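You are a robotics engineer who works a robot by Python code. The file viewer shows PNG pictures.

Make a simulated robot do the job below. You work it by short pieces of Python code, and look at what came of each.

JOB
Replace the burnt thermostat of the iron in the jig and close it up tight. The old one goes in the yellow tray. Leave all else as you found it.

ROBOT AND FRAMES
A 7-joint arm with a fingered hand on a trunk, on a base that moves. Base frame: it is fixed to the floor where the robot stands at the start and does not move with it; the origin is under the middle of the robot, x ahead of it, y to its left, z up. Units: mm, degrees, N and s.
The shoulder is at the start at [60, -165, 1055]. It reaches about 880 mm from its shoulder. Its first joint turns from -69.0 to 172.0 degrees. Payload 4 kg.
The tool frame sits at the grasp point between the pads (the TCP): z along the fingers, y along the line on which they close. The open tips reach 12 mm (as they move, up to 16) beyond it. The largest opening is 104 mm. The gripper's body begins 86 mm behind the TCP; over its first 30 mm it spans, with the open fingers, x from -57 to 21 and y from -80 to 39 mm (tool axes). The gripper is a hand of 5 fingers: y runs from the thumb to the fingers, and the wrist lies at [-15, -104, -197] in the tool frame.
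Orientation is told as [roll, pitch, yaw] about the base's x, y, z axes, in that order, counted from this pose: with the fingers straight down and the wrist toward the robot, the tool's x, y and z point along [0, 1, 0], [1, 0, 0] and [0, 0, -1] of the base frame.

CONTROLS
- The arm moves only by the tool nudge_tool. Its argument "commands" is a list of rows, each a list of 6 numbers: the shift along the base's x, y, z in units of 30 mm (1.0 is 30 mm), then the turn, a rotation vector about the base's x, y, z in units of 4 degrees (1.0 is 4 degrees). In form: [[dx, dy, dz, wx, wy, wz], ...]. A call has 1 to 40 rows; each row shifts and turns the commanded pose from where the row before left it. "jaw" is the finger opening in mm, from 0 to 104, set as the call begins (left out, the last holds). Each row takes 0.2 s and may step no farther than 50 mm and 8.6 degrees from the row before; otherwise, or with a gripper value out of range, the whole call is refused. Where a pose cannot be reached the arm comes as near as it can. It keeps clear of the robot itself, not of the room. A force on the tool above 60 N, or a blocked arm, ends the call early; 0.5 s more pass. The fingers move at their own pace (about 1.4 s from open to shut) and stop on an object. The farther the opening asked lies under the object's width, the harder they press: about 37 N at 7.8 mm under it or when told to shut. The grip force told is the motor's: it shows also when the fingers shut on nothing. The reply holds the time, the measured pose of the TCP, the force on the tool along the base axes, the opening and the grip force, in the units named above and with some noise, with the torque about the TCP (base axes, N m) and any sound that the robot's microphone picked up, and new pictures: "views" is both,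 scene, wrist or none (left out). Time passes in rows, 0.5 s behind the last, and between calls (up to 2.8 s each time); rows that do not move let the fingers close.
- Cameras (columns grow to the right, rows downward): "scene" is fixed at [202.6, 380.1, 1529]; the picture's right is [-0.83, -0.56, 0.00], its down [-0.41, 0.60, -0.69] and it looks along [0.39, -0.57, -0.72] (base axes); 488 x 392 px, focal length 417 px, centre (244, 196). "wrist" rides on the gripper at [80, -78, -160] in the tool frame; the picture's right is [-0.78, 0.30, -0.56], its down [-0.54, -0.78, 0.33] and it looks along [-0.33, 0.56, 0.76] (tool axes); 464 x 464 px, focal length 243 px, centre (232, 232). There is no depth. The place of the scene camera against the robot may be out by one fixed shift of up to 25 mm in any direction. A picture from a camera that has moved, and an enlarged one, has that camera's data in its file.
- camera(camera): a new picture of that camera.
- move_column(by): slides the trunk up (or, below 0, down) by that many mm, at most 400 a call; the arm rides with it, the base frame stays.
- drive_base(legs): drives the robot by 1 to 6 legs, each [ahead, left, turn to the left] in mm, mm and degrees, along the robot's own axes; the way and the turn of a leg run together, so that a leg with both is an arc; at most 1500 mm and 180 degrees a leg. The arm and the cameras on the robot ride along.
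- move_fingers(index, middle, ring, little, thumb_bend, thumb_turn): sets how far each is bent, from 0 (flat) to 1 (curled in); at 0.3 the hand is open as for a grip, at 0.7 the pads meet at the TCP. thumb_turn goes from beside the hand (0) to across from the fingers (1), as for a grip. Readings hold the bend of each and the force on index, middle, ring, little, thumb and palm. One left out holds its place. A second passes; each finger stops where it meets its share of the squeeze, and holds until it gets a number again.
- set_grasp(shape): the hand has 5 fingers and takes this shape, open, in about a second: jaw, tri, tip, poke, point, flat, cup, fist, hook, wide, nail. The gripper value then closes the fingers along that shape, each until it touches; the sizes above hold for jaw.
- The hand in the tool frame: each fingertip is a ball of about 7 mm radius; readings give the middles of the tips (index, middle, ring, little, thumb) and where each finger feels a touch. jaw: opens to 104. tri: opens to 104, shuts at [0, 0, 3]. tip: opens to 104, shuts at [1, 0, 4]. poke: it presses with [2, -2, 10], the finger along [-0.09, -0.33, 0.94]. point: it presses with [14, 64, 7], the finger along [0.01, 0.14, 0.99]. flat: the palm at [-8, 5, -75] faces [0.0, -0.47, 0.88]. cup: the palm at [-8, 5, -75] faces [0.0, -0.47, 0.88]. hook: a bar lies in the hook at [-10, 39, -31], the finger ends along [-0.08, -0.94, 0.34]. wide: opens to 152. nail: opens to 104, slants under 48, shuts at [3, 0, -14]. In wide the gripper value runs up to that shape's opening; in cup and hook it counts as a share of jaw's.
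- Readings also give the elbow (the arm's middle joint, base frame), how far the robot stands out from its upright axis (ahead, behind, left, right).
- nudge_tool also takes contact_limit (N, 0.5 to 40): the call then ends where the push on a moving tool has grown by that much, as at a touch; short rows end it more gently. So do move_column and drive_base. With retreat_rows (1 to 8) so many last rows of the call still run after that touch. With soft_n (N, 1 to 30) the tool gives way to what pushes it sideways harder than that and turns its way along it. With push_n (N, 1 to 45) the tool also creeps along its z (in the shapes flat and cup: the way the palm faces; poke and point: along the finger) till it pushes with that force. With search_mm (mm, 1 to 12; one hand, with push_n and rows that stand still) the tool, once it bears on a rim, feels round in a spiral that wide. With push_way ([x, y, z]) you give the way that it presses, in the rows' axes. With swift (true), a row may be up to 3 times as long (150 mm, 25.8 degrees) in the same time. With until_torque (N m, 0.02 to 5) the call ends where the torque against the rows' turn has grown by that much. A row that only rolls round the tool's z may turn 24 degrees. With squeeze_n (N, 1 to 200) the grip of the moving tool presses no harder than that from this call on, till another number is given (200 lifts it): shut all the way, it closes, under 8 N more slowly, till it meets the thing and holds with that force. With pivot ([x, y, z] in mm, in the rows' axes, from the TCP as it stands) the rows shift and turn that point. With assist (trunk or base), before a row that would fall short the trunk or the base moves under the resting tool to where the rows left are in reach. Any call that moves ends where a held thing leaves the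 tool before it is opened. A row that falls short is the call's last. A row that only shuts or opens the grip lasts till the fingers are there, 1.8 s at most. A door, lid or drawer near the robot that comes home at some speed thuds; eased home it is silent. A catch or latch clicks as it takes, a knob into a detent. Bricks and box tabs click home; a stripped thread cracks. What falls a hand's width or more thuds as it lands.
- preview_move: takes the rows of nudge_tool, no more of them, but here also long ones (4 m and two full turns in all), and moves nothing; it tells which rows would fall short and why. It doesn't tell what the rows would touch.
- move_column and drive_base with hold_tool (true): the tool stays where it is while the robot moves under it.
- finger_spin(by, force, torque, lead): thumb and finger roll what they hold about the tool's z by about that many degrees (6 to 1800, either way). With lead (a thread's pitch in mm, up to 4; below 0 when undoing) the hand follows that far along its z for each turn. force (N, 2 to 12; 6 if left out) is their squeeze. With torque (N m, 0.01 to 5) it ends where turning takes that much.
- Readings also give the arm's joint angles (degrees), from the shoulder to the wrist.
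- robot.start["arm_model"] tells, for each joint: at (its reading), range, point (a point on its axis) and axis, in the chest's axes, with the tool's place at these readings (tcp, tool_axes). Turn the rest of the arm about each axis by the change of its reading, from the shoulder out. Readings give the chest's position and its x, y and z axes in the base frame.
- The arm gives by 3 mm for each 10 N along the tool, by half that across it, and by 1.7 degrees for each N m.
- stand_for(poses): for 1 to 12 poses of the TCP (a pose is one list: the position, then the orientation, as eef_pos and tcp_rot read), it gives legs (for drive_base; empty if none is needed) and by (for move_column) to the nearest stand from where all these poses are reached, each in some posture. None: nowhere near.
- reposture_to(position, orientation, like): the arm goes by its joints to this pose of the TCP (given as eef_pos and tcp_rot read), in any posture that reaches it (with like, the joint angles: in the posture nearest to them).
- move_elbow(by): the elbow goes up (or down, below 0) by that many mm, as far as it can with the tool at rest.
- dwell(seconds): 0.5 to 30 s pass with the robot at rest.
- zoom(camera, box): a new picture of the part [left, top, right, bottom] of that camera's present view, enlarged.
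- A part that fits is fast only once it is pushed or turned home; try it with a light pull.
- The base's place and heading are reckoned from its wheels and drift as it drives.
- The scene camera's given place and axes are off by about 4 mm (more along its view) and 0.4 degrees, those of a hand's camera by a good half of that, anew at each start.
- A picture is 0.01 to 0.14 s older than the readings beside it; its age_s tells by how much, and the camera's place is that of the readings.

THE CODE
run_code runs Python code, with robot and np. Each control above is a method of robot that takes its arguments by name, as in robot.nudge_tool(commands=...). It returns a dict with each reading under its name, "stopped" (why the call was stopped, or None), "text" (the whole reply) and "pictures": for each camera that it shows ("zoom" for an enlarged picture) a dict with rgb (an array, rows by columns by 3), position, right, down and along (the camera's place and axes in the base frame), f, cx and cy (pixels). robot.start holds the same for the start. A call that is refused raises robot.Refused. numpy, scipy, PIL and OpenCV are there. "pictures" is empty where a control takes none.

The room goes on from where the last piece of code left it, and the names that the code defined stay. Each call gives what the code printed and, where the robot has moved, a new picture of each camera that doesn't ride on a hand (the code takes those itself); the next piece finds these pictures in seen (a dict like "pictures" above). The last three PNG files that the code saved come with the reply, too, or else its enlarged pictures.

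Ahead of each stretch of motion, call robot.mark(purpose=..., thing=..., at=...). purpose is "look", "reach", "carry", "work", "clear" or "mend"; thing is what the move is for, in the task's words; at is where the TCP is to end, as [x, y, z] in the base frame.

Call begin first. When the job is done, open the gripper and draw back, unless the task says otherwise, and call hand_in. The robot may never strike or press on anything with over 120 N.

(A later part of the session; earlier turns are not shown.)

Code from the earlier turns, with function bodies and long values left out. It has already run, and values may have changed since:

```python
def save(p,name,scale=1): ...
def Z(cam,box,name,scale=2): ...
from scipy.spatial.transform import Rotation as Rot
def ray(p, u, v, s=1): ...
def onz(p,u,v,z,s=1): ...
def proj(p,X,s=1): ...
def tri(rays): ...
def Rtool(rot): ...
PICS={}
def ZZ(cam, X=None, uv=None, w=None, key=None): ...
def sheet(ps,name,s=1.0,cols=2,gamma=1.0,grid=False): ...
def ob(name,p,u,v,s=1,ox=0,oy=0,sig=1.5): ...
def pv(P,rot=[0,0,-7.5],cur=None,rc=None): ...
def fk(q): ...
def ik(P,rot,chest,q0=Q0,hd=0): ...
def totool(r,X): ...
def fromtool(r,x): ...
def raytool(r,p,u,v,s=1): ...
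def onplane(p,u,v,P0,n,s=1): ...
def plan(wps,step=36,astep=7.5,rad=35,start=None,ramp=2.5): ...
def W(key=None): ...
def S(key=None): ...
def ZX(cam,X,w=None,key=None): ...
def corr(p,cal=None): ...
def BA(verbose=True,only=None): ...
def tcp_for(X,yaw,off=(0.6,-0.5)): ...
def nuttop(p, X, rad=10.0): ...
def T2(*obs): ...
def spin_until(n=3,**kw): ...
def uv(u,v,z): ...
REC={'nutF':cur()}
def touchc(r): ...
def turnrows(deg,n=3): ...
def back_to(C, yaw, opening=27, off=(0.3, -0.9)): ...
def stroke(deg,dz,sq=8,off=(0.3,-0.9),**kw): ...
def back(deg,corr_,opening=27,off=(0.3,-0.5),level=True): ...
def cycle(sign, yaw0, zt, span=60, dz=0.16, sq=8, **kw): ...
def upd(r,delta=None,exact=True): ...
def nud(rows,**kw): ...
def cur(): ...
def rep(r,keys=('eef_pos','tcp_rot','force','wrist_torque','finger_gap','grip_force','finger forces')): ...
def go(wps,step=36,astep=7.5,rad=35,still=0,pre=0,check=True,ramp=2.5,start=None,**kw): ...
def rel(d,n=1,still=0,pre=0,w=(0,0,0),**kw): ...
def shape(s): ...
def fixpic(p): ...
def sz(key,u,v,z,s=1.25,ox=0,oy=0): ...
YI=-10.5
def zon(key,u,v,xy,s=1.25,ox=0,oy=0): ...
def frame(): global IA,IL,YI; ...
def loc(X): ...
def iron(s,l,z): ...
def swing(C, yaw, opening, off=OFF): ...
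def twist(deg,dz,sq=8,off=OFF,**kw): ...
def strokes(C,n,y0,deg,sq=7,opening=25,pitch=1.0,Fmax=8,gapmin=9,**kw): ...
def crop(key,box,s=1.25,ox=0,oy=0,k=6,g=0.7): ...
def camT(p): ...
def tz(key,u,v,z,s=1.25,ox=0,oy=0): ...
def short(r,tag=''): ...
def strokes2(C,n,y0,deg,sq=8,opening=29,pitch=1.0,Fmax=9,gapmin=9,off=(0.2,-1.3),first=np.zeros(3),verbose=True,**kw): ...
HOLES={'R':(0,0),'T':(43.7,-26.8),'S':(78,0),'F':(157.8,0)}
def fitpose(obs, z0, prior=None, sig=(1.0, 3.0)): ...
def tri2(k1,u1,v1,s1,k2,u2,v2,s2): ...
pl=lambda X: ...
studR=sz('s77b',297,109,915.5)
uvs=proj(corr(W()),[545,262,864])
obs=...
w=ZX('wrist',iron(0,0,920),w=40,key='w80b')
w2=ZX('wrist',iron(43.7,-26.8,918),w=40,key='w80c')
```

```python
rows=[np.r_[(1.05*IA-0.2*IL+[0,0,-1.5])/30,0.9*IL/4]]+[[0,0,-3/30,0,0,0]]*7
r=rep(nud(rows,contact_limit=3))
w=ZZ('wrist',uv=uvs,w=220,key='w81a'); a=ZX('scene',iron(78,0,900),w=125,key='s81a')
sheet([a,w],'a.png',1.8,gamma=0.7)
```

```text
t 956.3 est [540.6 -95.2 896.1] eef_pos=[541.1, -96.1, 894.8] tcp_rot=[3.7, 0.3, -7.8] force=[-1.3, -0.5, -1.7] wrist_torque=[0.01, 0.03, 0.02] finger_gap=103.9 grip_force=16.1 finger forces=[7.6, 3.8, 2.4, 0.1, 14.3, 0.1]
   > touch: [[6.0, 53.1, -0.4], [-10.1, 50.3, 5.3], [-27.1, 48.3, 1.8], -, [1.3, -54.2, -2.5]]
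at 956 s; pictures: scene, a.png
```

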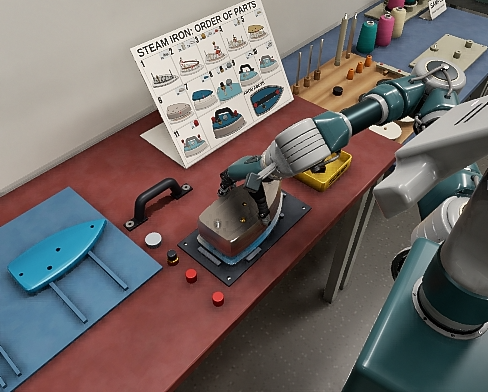

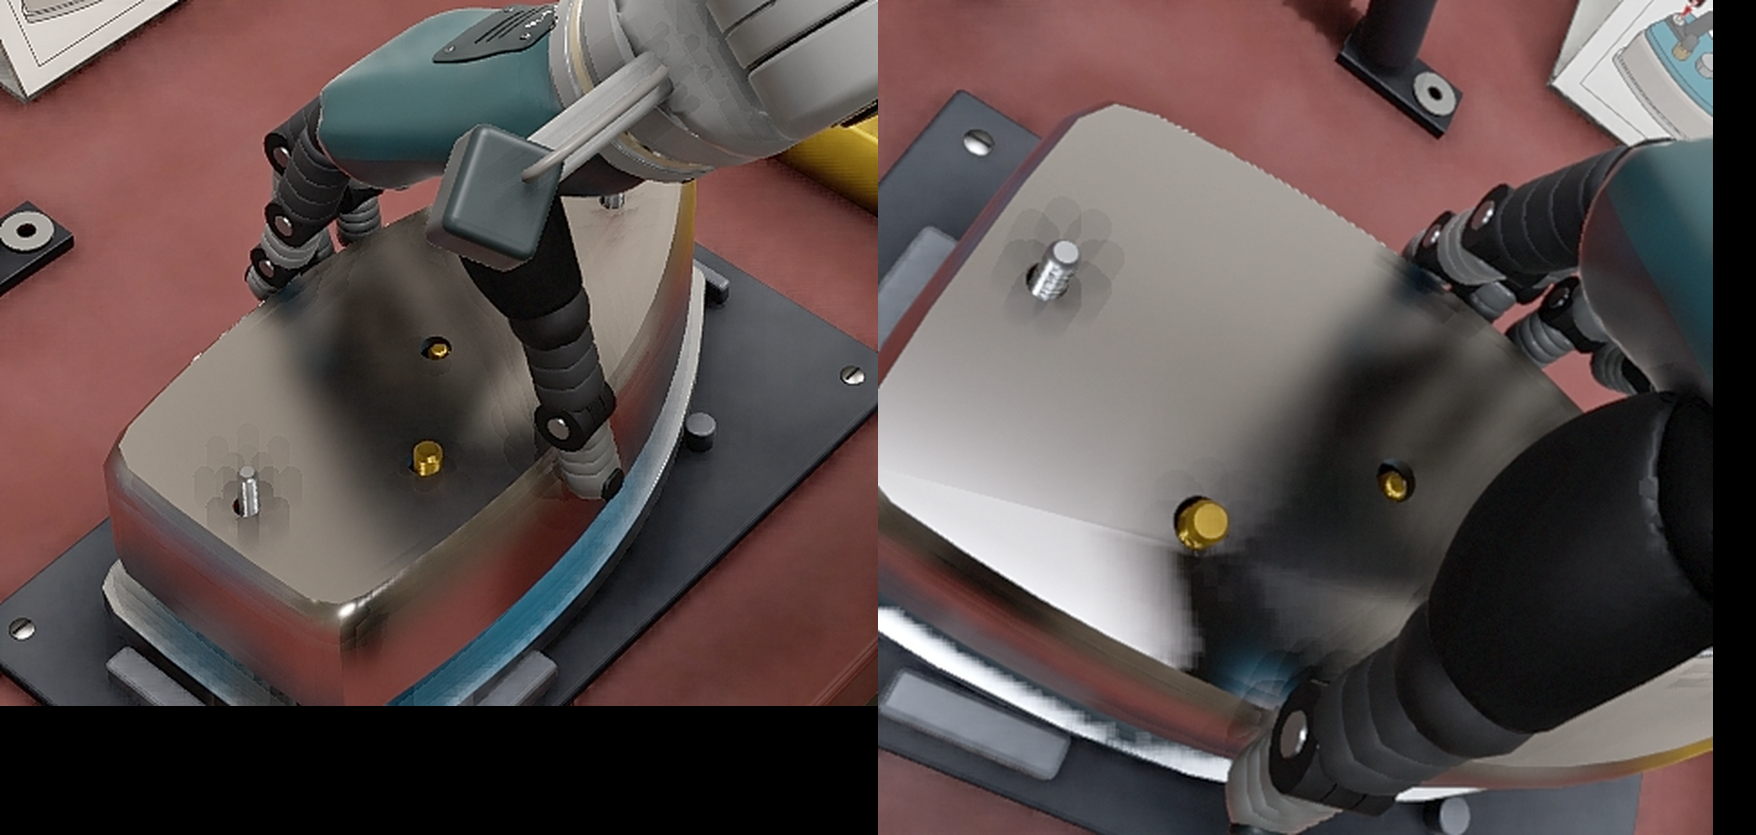

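```python
rows=[np.r_[(-0.6*IL+[0,0,-4])/30,0,0,0]]+[[0,0,-4/30,0,0,0]]*2+[[0,0,-2.5/30,0,0,0]]*4
r=rep(nud(rows,contact_limit=4))
w=ZZ('wrist',uv=uvs,w=220,key='w82a'); a=ZX('scene',iron(78,0,880),w=125,key='s82a')
sheet([a,w],'a.png',1.8,gamma=0.7)
b=ZX('scene',[809.6,177.3,848],w=115,key='s82b'); sheet([b],'b.png',3.0)
```

```text
t 958.3 est [539.7 -95.6 878.7] eef_pos=[539.7, -95.6, 878.7] tcp_rot=[3.8, 0.2, -7.8] force=[-0.1, 0.1, 0.2] wrist_torque=[-0.03, -0.08, -0.03] finger_gap=98.9 grip_force=16.0 finger forces=[7.3, 4.6, 2.5, 0.0, 13.6, 0.0]
   > touch: [[6.7, 52.8, -1.9], [-10.4, 50.8, 5.3], [-26.2, 48.7, 1.2], -, [0.7, -54.4, -3.0]]
   > stopped in row 7: the force on the tool changed by as much as was asked; the commanded pose now lies on the row's line, as far along as the tool got
at 958 s; pictures: scene, a.png, b.png
```

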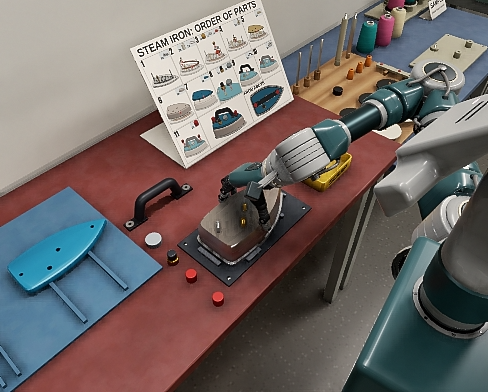

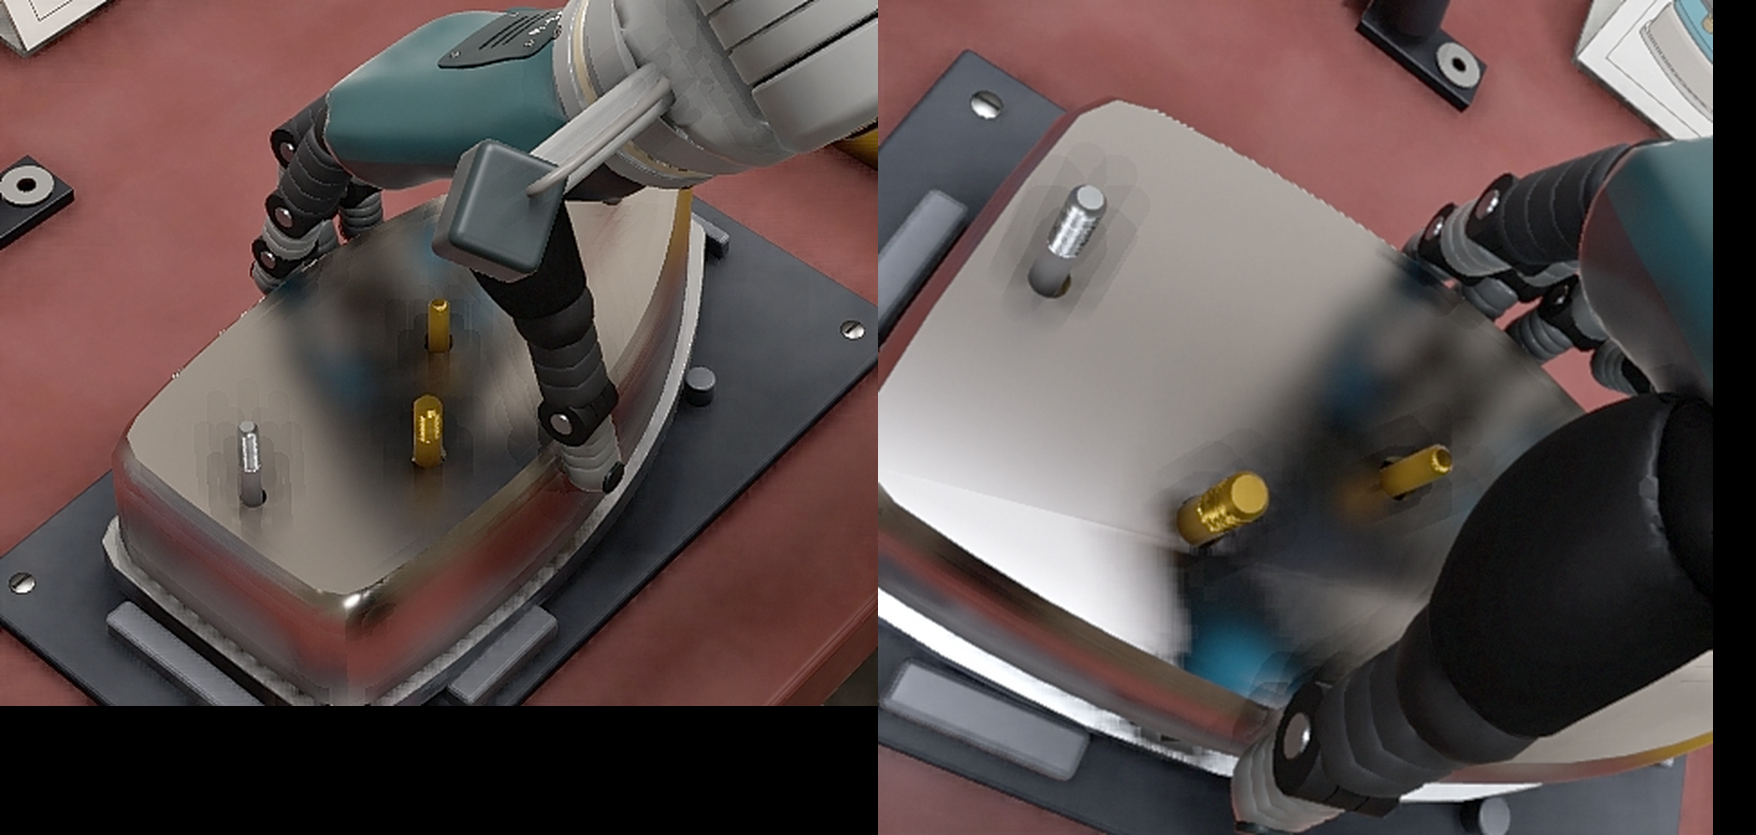

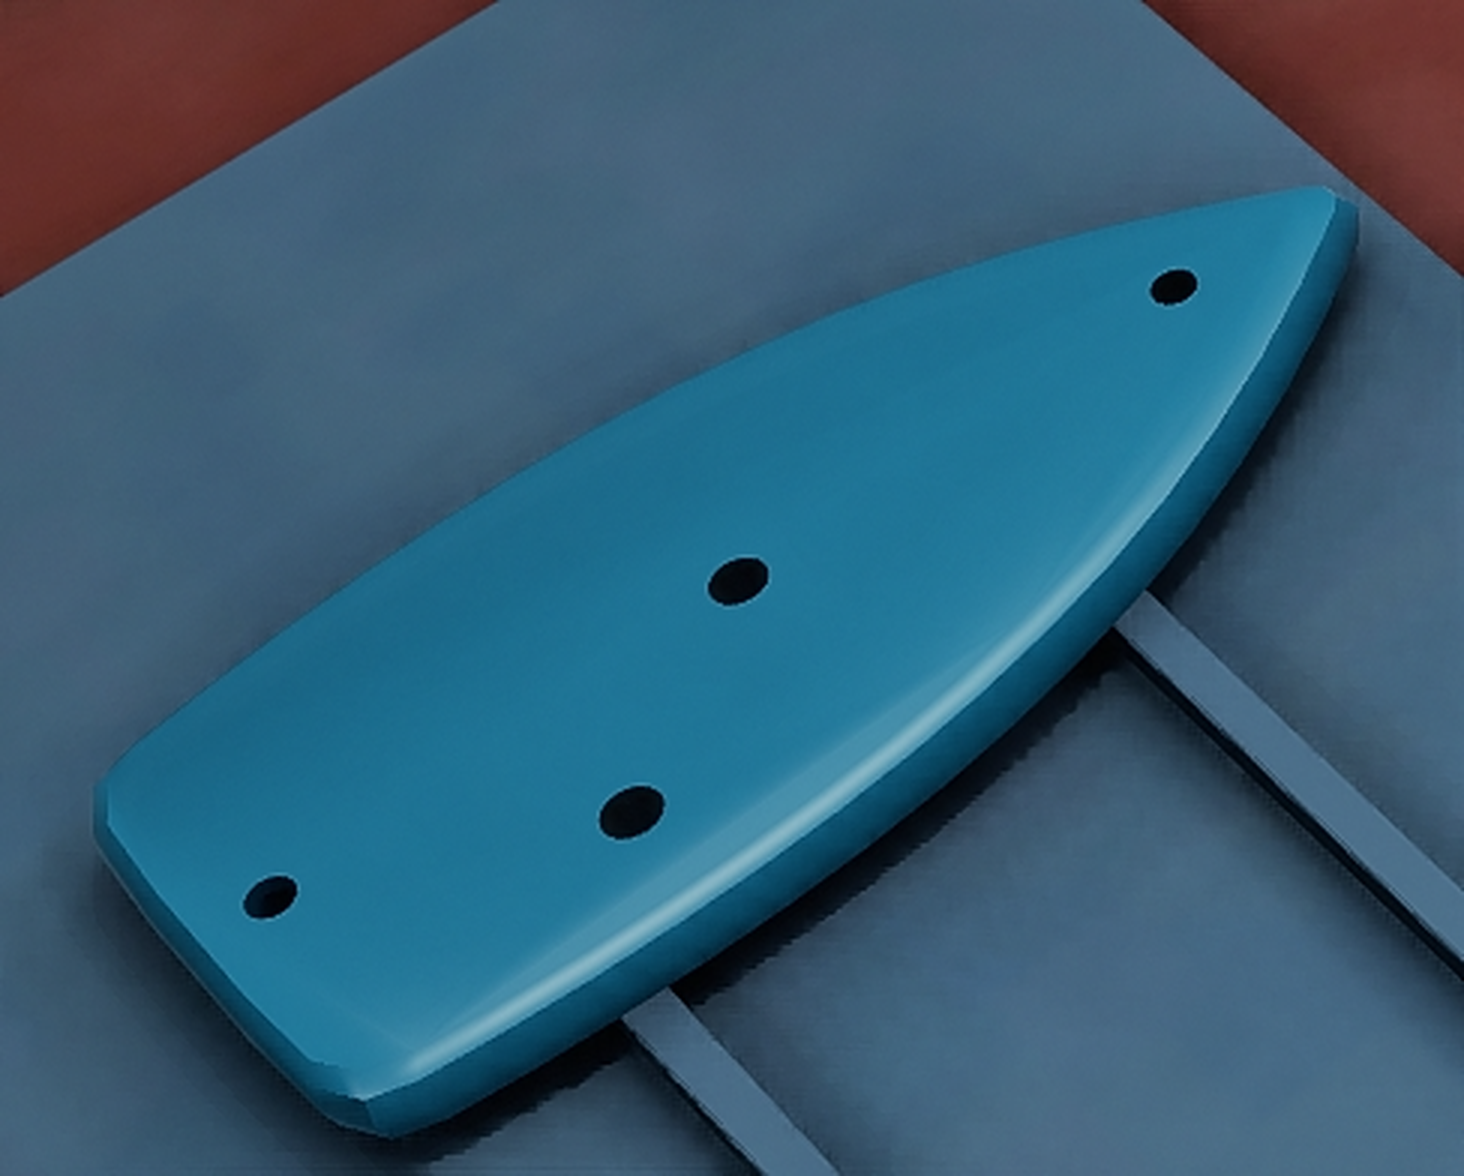

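```python
print('shell top at R,T,S',zon('s82a',253.5,497,studR,1.8)[2],zon('s82a',429,455,iron(43.7,-26.8,0),1.8)[2],zon('s82a',438,342,iron(78,0,0),1.8)[2])
for z in (848,849.3,851):
    Hc={k:sz('s82b',u,v,z,3.0) for k,(u,v) in dict(R=(271,896),T=(632,811),S=(738,581),F=(1174,287)).items()}
    A_=(Hc['F']-Hc['R']); L_=np.linalg.norm(A_); A_/=L_
    print(z,Hc,round(L_,1),'yaw',np.degrees(np.arctan2(A_[0],-A_[1])),'s74',Hc['R']+A_*74)
print(REC['cover'],REC['cover_iron'])
```

```text
shell top at R,T,S 884.9132442735083 885.4870306779287 884.7648720336905
848 {'R': array([818.3, 251.4, 848. ]), 'T': array([786. , 211.4, 848. ]), 'S': array([807.6, 174.2, 848. ]), 'F': array([796.7,  94.9, 848. ])} 158.0 yaw -7.876468487137398 s74 [808.2 178.1 848. ]
849.3 {'R': array([817.2, 251.6, 849.3]), 'T': array([784.9, 211.7, 849.3]), 'S': array([806.5, 174.6, 849.3]), 'F': array([795.6,  95.4, 849.3])} 157.7 yaw -7.876468487137384 s74 [807.  178.3 849.3]
851 {'R': array([815.7, 251.9, 851. ]), 'T': array([783.5, 212.1, 851. ]), 'S': array([805. , 175.1, 851. ]), 'F': array([794.1,  96.1, 851. ])} 157.3 yaw -7.876468487137384 s74 [805.5 178.6 851. ]
[809.7 177.4 847.4   0.2   0.   -7.9] [541.1 -93.2 892.5   0.2   0.3  -7.9]
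at 958 s; pictures: none, as the robot has not moved
```

```python
c=cur(); REC['shell_seated']=c
G=np.array([807.3,178.3+1.0,845.4])
robot.mark(purpose='reach',thing='blue cover',at=list(G))
r=go([[c[0],c[1],955,2.5,0,c[5]],[G[0]-25,G[1]-25,925,0,0,-7.9],[G[0],G[1],880,0,0,-7.9],[G[0],G[1],G[2],0,0,-7.9]],pre=2,jaw=120,still=0)
a=ZX('scene',iron(78,0,880),w=125,key='s83a'); 
uvc=proj(corr(W()),[810,205,849]); w=ZZ('wrist',uv=uvc,w=220,key='w83a')
sheet([a,w],'a.png',1.8,gamma=0.7)
print(r['fingertips'])
print([k for k in PICS if k[0]=='s' and k[1:3] in('46','47','48','49','50','51')])
```

```text
t 963.9 est [807.5 179.6 846.2] eef_pos=[807.6, 179.8, 846.7] tcp_rot=[-0.1, -0.1, -7.8] force=[-1.5, -0.2, -0.7] wrist_torque=[0.01, 0.01, 0.04] finger_gap=120.4 grip_force=0.1 finger forces=[0.0, 0.0, 0.1, 0.0, 0.0, 0.0]
[[5.8, 66.0, -2.2], [-11.5, 67.1, -0.3], [-26.7, 67.7, -3.3], [-43.5, 64.9, -25.0], [-0.2, -66.1, -2.4]]
['s46a', 's47a', 's48a', 's49a', 's50a', 's50b', 's51a']
at 964 s; pictures: scene, a.png
```

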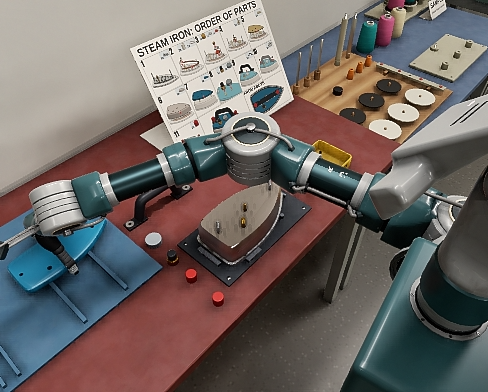

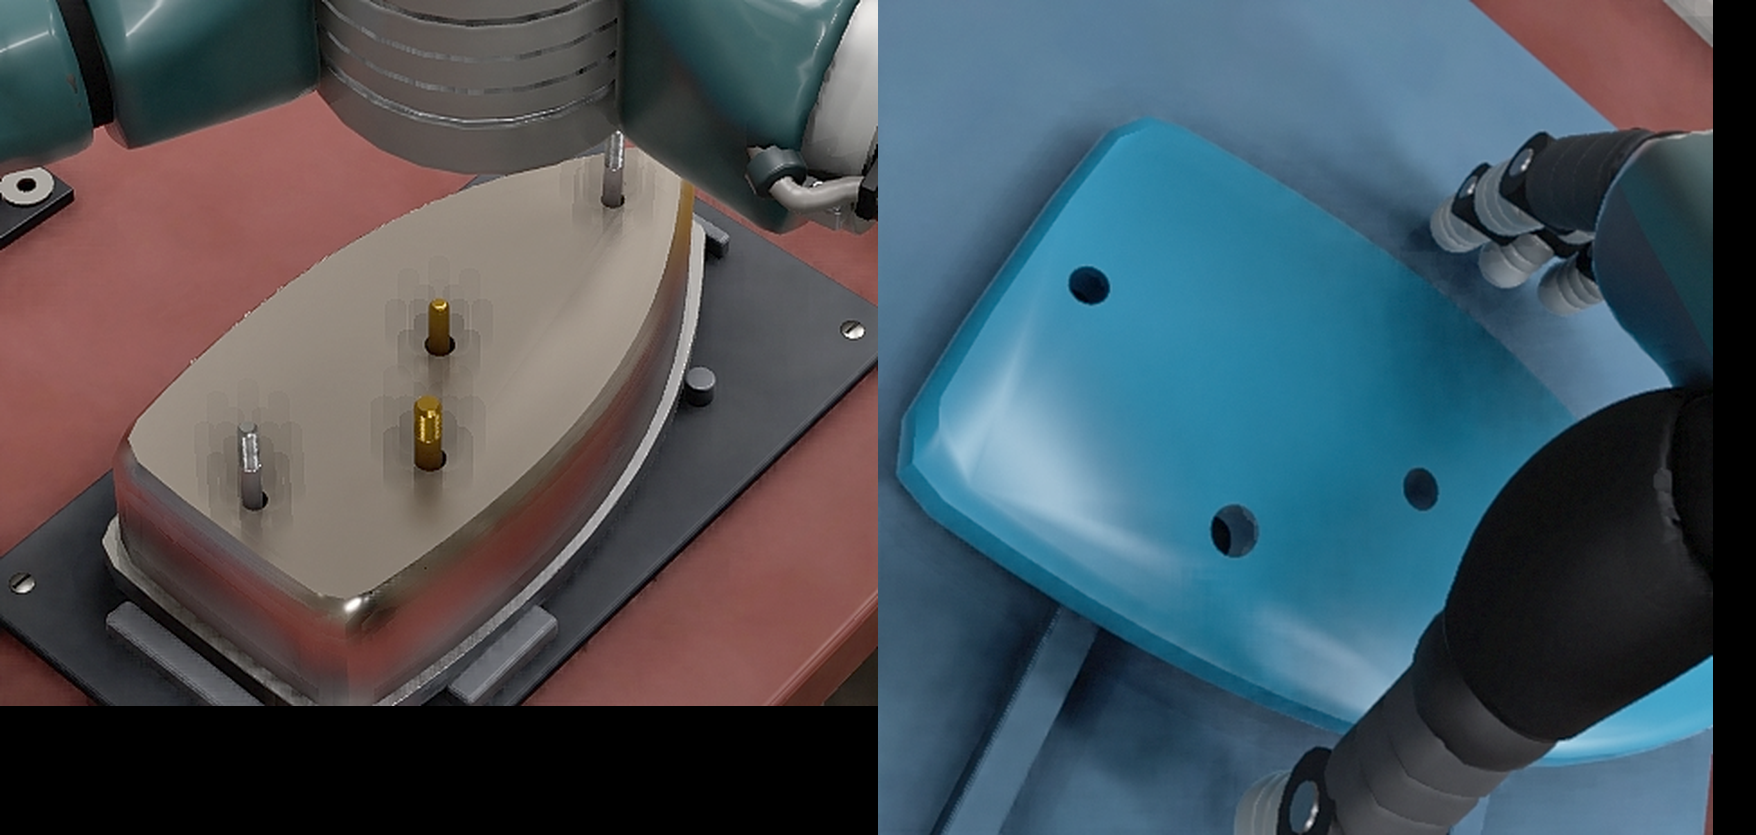

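```python
a=ZX('scene',iron(0,0,898),w=30,key='s83b'); b=ZX('scene',iron(157.8,0,898),w=30,key='s83c')
print(proj(corr(a),iron(0,0,915.5),1.25),proj(corr(b),iron(157.8,0,915.5),1.25)+[610,0])
print(proj(corr(a),iron(0,0,883.5),1.25),proj(corr(b),iron(157.8,0,883.5),1.25)+[610,0])
def like(key):
    p=PICS[key]; s0=S(); 
    # same box as an earlier zoom
    w=s0['f']*p['rgb'].shape[1]/p['f']; k=p['f']/s0['f']
    u=s0['cx']-(p['cx']-p['rgb'].shape[1]/2)/k; v=s0['cy']-(p['cy']-p['rgb'].shape[0]/2)/k
    return ZZ('scene',uv=(u,v),w=w)
sheet([a,b,PICS['s48a'],like('s48a'),PICS['s49a'],like('s49a')],'a.png',1.25)
```

```text
[297. 129.] [921.5 126.4]
[311.9 339.3] [908.  339.8]
at 964 s; pictures: a.png
```

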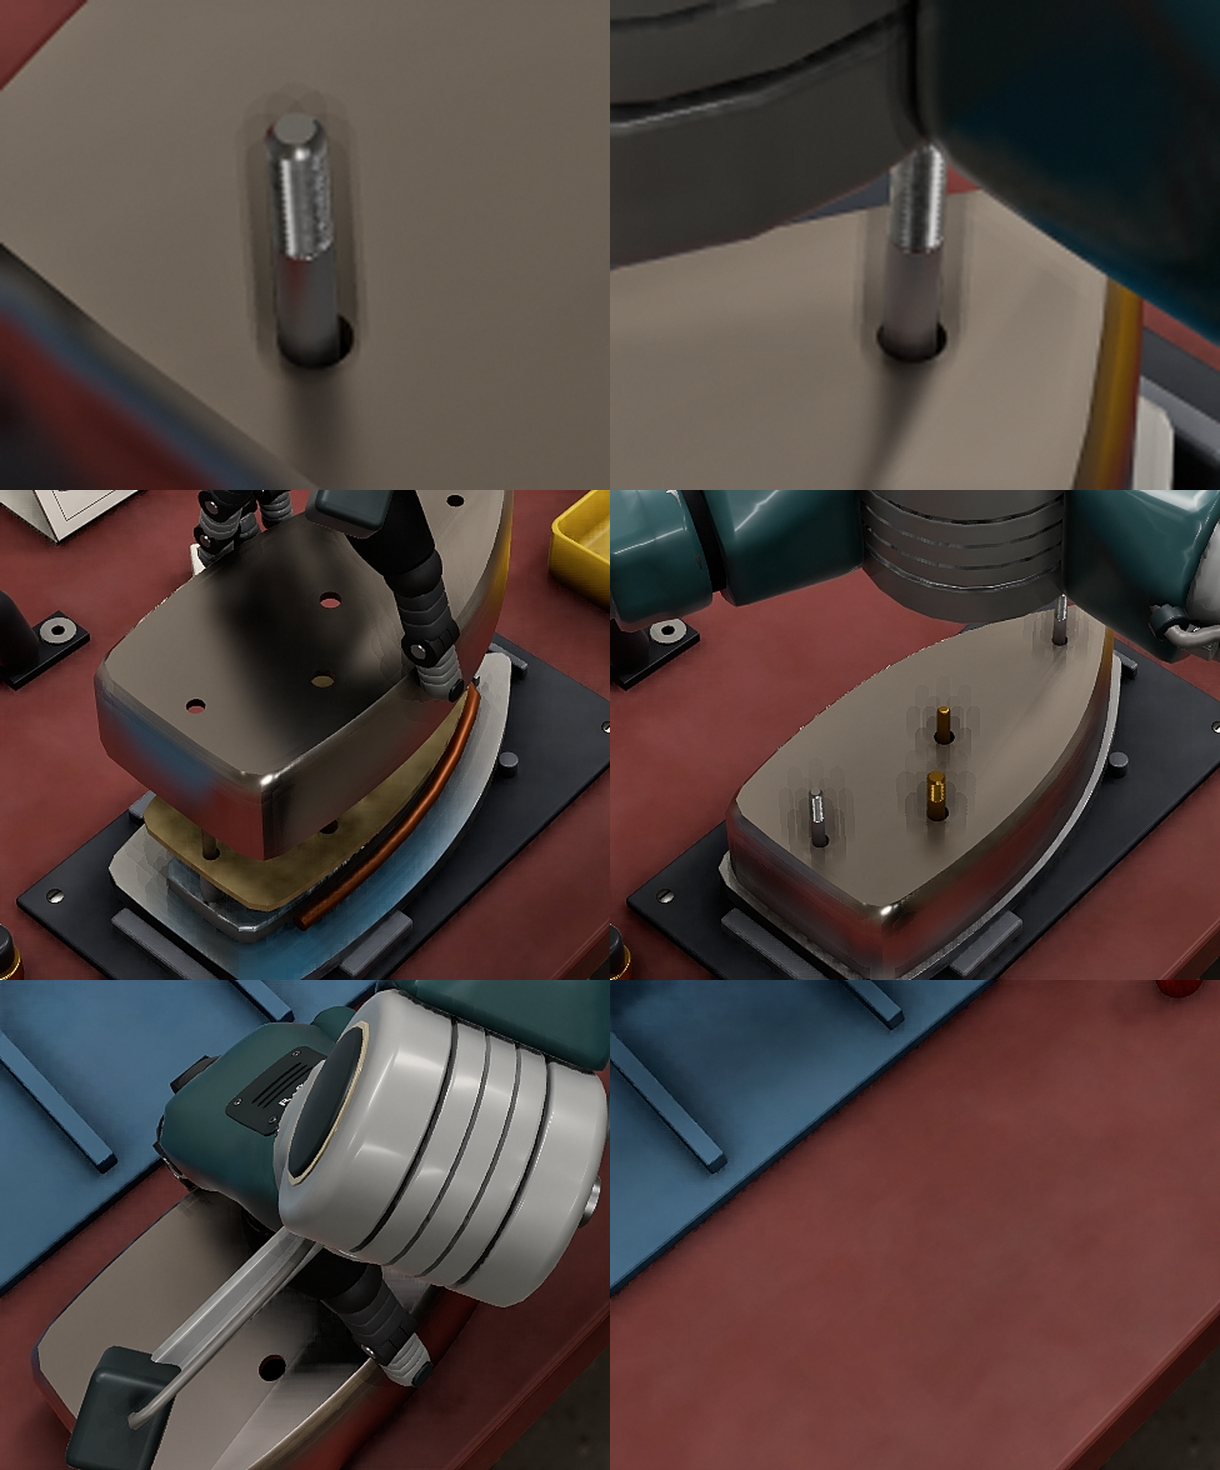

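```python
r=rel([-0.3,0,-1.2],n=1,still=4,jaw=0,squeeze_n=14)
print(r['fingertips'])
assert r['grip_force']>10 and r['finger_gap']>80
c=cur(); T=iron(73,0,935)
robot.mark(purpose='carry',thing='blue cover',at=[T[0],T[1],892.5])
r=go([[c[0],c[1],890,c[5]],[720,90,950,c[5]],[T[0]+5,T[1]+5,950,YI],[T[0],T[1],935,YI]],step=28,still=1)
w=ZZ('wrist',uv=uvc,w=220,key='w84a'); a=ZX('scene',iron(78,0,938),w=115,key='s84a')
sheet([a,w],'a.png',1.8,gamma=0.8)
```

```text
t 965.4 est [807.2 180.4 844.9] eef_pos=[807.3, 181.6, 844.7] tcp_rot=[-0.1, -0.1, -7.8] force=[0.0, -1.0, 1.3] wrist_torque=[0.03, -0.06, 0.0] finger_gap=93.0 grip_force=14.0 finger forces=[3.9, 2.0, 1.2, 0.0, 7.1, 0.1]
   > mean force: [0.48, -0.17, 0.32]
   > touch: [[6.3, 47.7, -3.7], [-9.5, 47.3, 3.8], [-25.7, 44.8, 0.1], -, [0.5, -47.9, -4.0]]
[[5.6, 55.6, 3.9], [-12.2, 51.3, 4.0], [-27.2, 49.7, 0.6], [-42.7, 51.1, -16.2], [0.3, -55.8, 3.0]]
t 969.4 est [540.  -91.5 934.9] eef_pos=[539.7, -91.8, 934.8] tcp_rot=[0.0, -0.1, -7.8] force=[-0.3, -0.2, -0.3] wrist_torque=[0.03, -0.03, 0.01] finger_gap=93.4 grip_force=13.5 finger forces=[9.6, 3.3, 1.8, 0.0, 14.8, 0.1]
   > touch: [[6.0, 46.4, 0.0], [-9.6, 45.3, 4.1], [-26.1, 42.2, 0.1], -, [0.5, -49.4, -2.7]]
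at 969 s; pictures: scene, a.png
```

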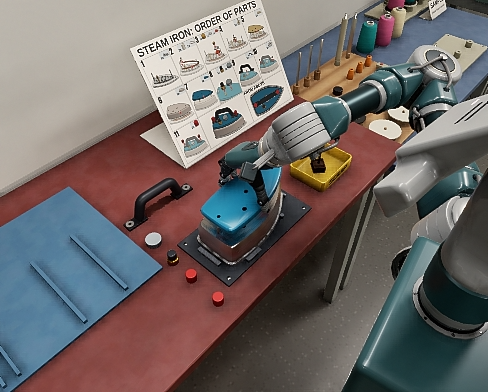

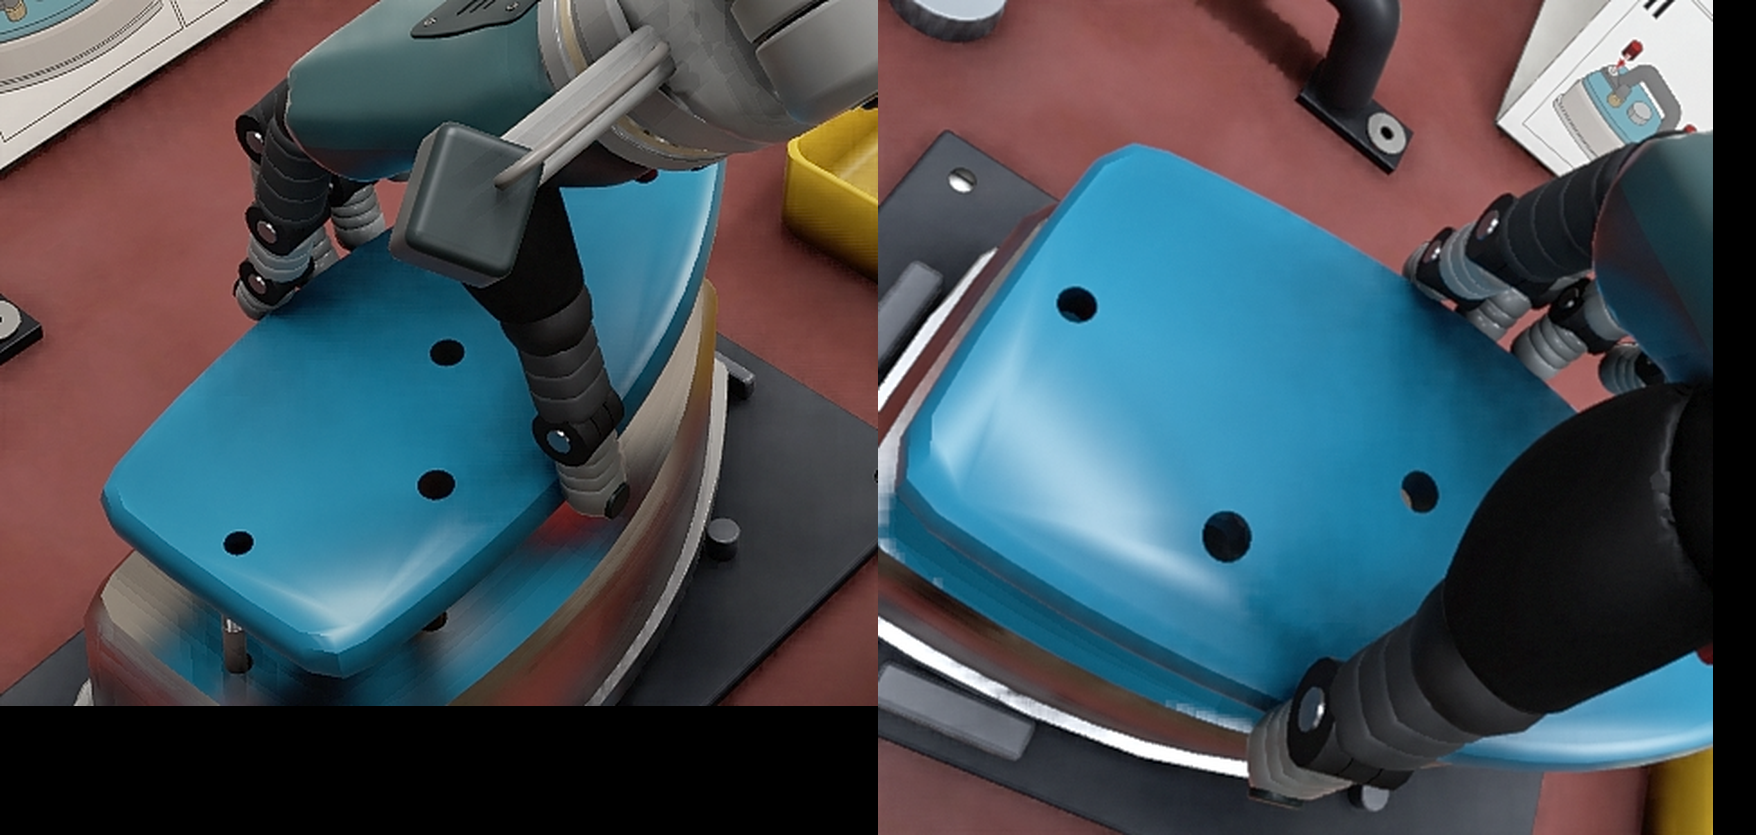

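```python
ps=[W() for i in range(5)]
for p in ps: print(np.round(p['position'],2),np.round(p['along'],4))
a=ZX('scene',iron(20,-10,936),w=40,key='s84b'); b=ZX('scene',iron(120,0,940),w=56,key='s84c')
sheet([a,b],'a.png',1.8,gamma=0.8)
```

```text
[ 475.    -1.  1094.5] [ 0.5 -0.4 -0.8]
[ 475.    -1.  1094.5] [ 0.5 -0.4 -0.8]
[ 475.    -1.  1094.5] [ 0.5 -0.4 -0.8]
[ 475.    -1.  1094.5] [ 0.5 -0.4 -0.8]
[ 475.    -1.  1094.5] [ 0.5 -0.4 -0.8]
at 969 s; pictures: a.png
```

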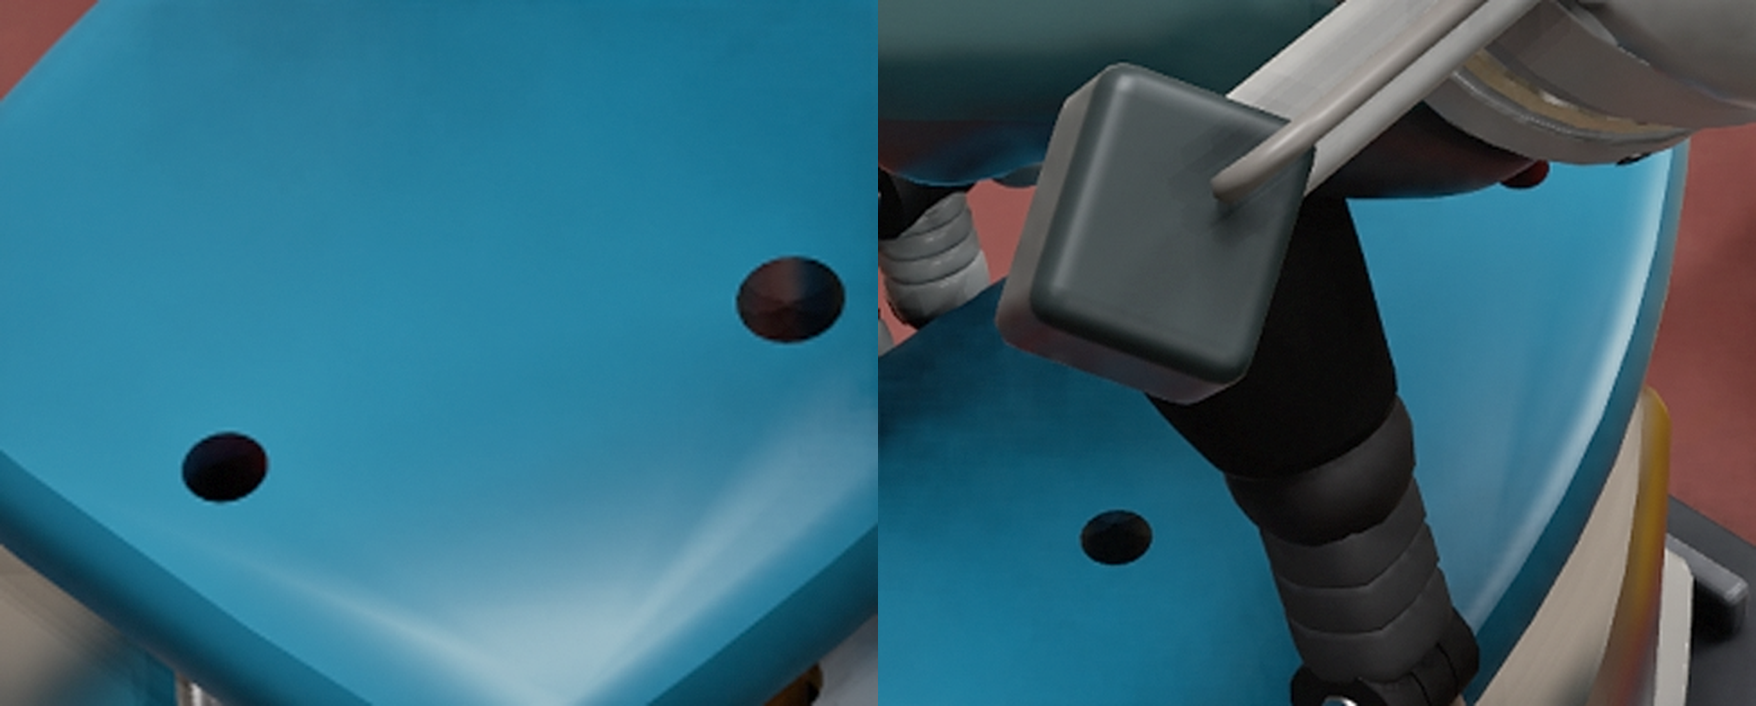

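```python
studR=sz('s83b',295,130,915.5); studF=sz('s83c',919.5,126.5,915.5,ox=610); frame(); print(studR,studF,YI)
obs=[('R','s84b',224.5,467,1.8,0,0),('T','s84b',790.5,299,1.8,0,0),('S','s84c',1116,537,1.8,878,0),('F','s84c',1521.5,169,1.8,878,0),
('R','w84a',1076.5,304.5,1.8,878,0),('T','w84a',1227,536,1.8,878,0),('S','w84a',1420,492,1.8,878,0)]
R_,t_,out=fitpose(obs,938)
R2,t2,out2=fitpose(obs[:4],938)
print(cur())
```

```text
[550.2 -18.8 915.5] [ 528.9 -175.2  915.5] -7.7647322256748135
yaw-iron -0.24 pitch(nose down +) -6.05 roll(far up +) -2.58 rms 0.67
   R [548.5 -20.3 930.3] rel [  1.8  -1.5 930.3]
   T [515.9 -59.5 936.1] rel [  1.3  -1.7 936.1]
   S [537.7 -97.1 938.5] rel [  1.3  -1.9 938.5]
   F [ 526.6 -175.7  946.9] rel [  0.9  -2.2 946.9]
yaw-iron -0.39 pitch(nose down +) -6.36 roll(far up +) -2.33 rms 0.23
   R [549.8 -22.3 927.6] rel [  3.5   0.1 927.6]
   T [517.2 -61.4 933.5] rel [  3.   -0.2 933.5]
   S [538.8 -99.  936.2] rel [  3.1  -0.5 936.2]
   F [ 527.6 -177.5  945. ] rel [  2.6  -1.  945. ]
[540.  -91.5 934.9   0.   -0.1  -7.8]
at 969 s; pictures: none, as the robot has not moved
```

```python
def fixmove(R_,out,ztop,wt=None):
    Rw=np.c_[IA,IL,[0,0,1]]; dR=Rw@R_.T; c=cur()[:3]
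    P={h:c+dR@(out[h]-c) for h in out}
    d=np.mean([iron(*HOLES[h],ztop)-P[h] for h in ('R','F')],0)
    return d,Rot.from_matrix(dR).as_rotvec(degrees=True)
d1,w1=fixmove(R_,out,931); d2,w2=fixmove(R2,out2,931); print(d1,w1,d2,w2)
d=0.75*d1+0.25*d2; w=0.6*w1+0.4*w2
rows=[np.r_[(d*[1,1,0]/2+[0,0,d[2]*0.15])/30,w/4/2]]*2+[[0,0,d[2]*0.7/30,0,0,0]]+[[0]*6]
r=rep(nud(rows))
a=ZX('scene',iron(20,-10,925),w=44,key='s85a'); b=ZX('scene',iron(120,0,930),w=56,key='s85b'); w=ZZ('wrist',uv=uvc+[-5,-10],w=150,key='w85a')
sheet([a,b,w],'a.png',1.8,gamma=0.8)
```

```text
[ 2.2  1.4 -6.8] [ 5.6 -3.4  0.4] [ 0.9  3.1 -4.3] [ 6.  -3.2  0.5]
t 970.7 est [542.1 -90.1 928.9] eef_pos=[542.6, -90.9, 929.1] tcp_rot=[6.4, -2.5, -7.7] force=[0.0, 0.6, -1.1] wrist_torque=[0.01, 0.02, 0.0] finger_gap=95.4 grip_force=13.8 finger forces=[7.5, 3.8, 1.8, 0.1, 12.9, 0.1]
   > touch: [[5.7, 46.9, -1.5], [-9.8, 45.3, 4.4], [-26.5, 43.0, -0.2], -, [0.2, -48.9, -2.5]]
at 971 s; pictures: scene, a.png
```

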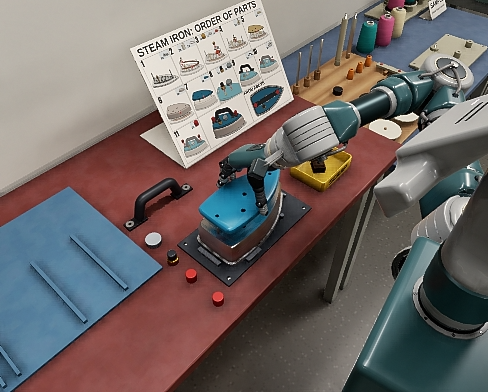

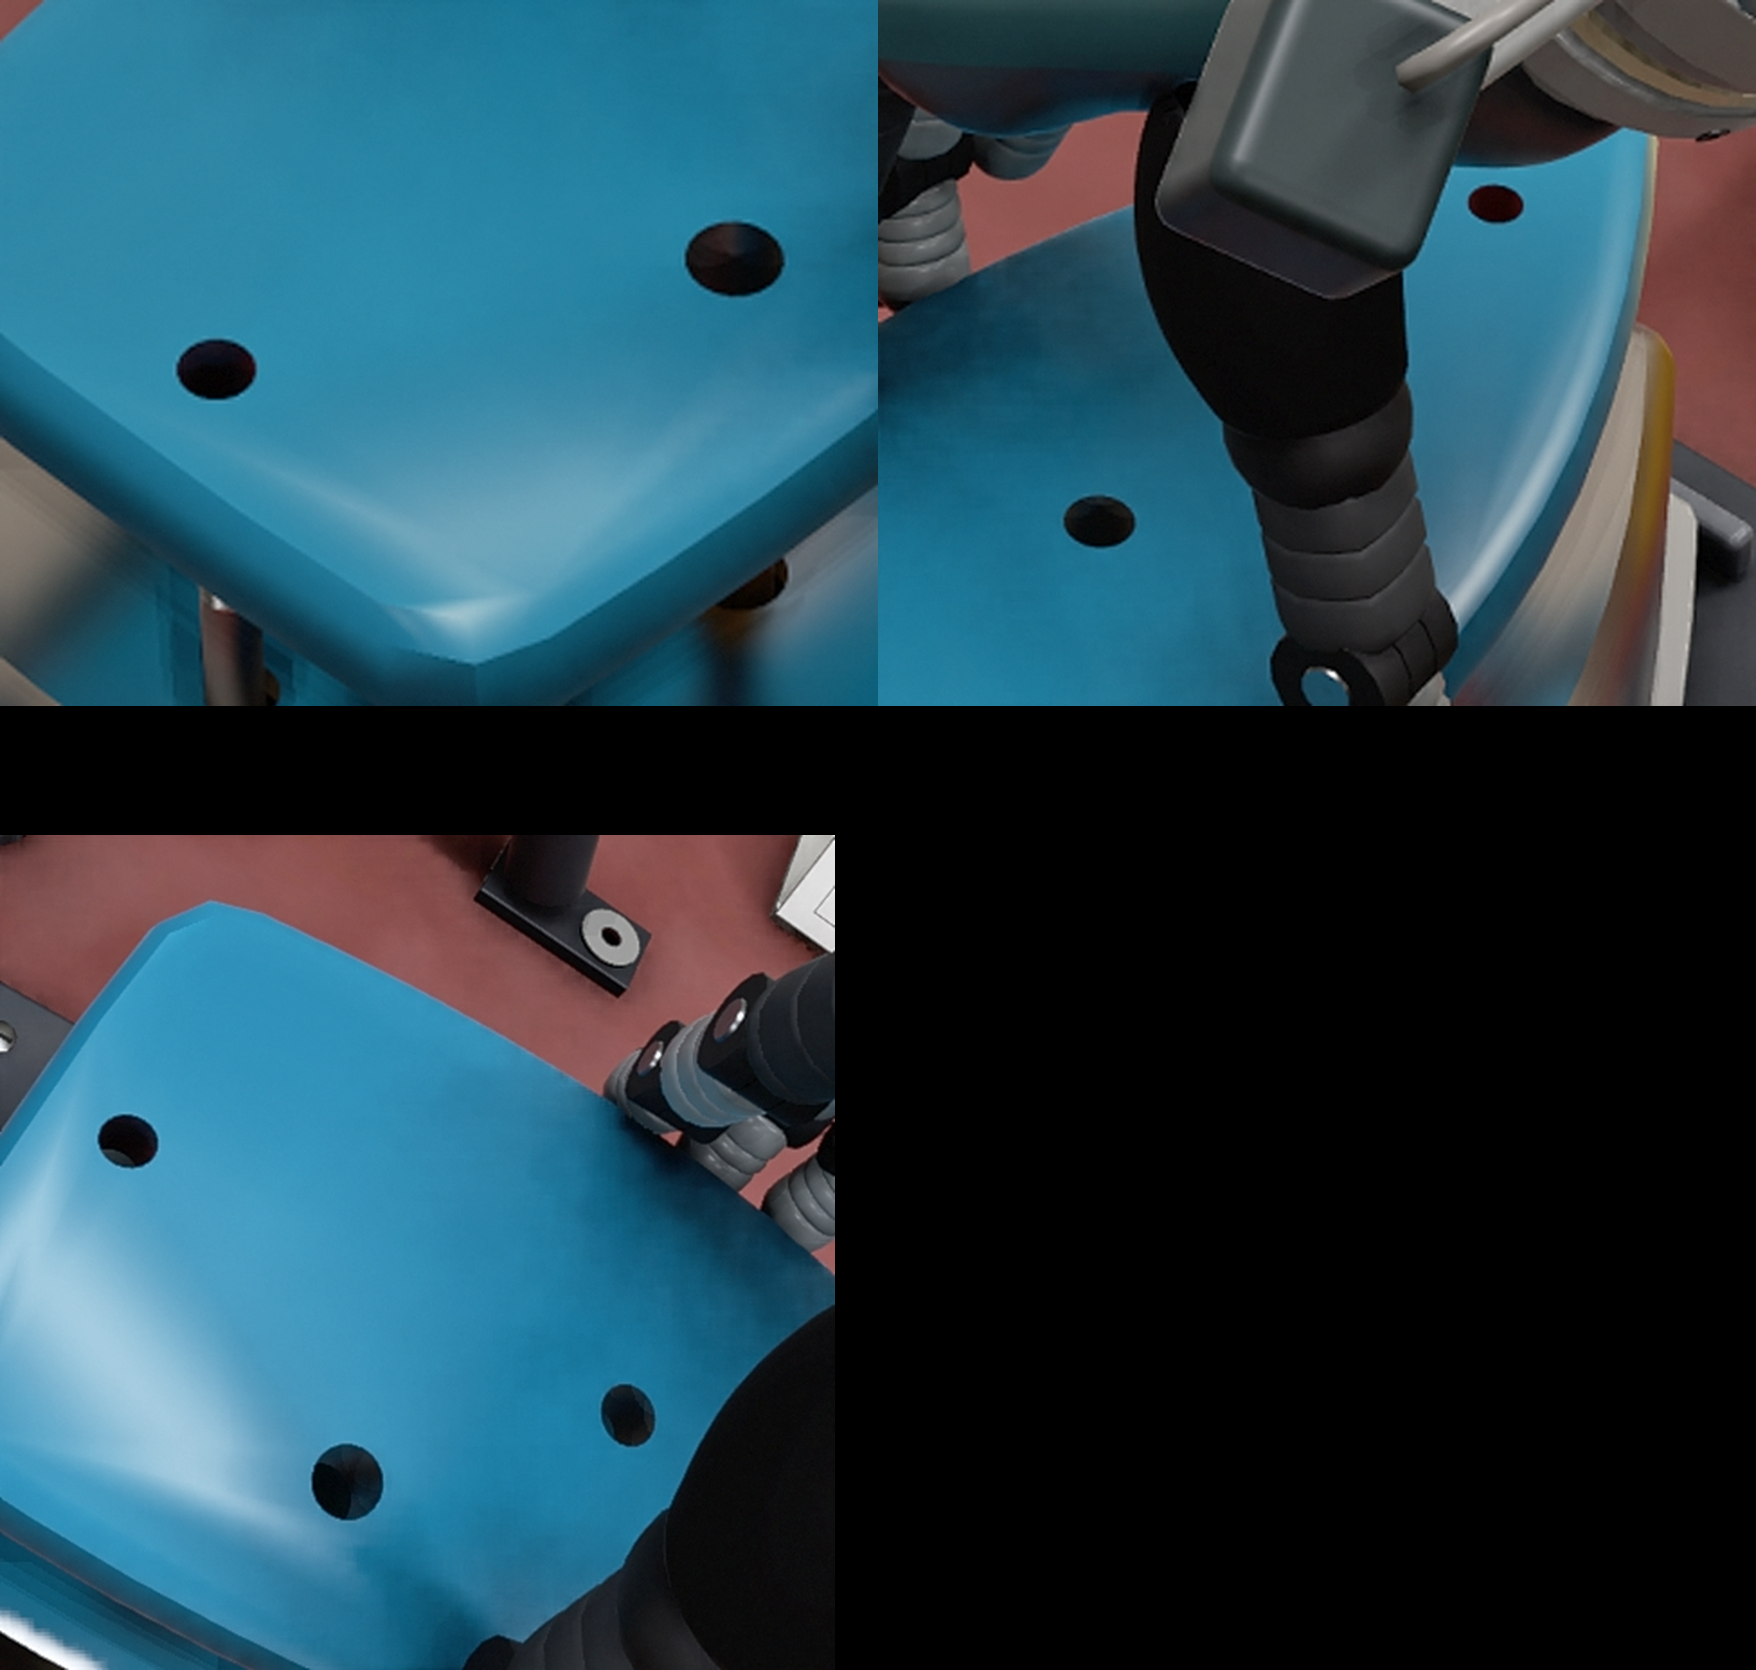

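```python
obs=[('R','s85a',216.5,369,1.8,0,0),('T','s85a',734.5,258.5,1.8,0,0),('S','s85b',1099.5,521,1.8,878,0),('F','s85b',1495.5,203.5,1.8,878,0),
('R','w85a',128,1141,1.8,0,835),('T','w85a',347.5,1481.5,1.8,0,835),('S','w85a',628,1415,1.8,0,835)]
R_,t_,out=fitpose(obs,931)
R2,t2,out2=fitpose(obs[:4],931)
print(fixmove(R_,out,931),fixmove(R2,out2,931))
# landmark check of the wrist camera: the washer on the handle foot
a=ZX('scene',[723,-121,826],w=30,key='s85c'); w=ZX('wrist',[723,-121,826],w=50,key='w85c'); sheet([a,w],'a.png',1.25)
```

```text
yaw-iron 0.44 pitch(nose down +) 0.9 roll(far up +) 1.09 rms 0.68
   R [551.1 -20.4 930. ] rel [  1.5   1.  930. ]
   T [518.9 -60.3 928.8] rel [  1.7   1.4 928.8]
   S [541.1 -97.8 928.7] rel [  1.5   1.6 928.7]
   F [ 530.9 -176.9  927.5] rel [  1.5   2.3 927.5]
yaw-iron 0.34 pitch(nose down +) 0.84 roll(far up +) 1.13 rms 0.05
   R [551.6 -20.8 929.3] rel [  1.9   1.6 929.3]
   T [519.4 -60.7 928.2] rel [  2.    1.9 928.2]
   S [541.5 -98.2 928.2] rel [  1.9   2.1 928.2]
   F [ 531.2 -177.3  927. ] rel [  1.9   2.6 927. ]
(array([-1.4,  1.7,  2.2]), array([-0.7,  1.2, -0.4])) (array([-1.8,  2.1,  2.7]), array([-0.7,  1.2, -0.3]))
at 971 s; pictures: a.png
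```

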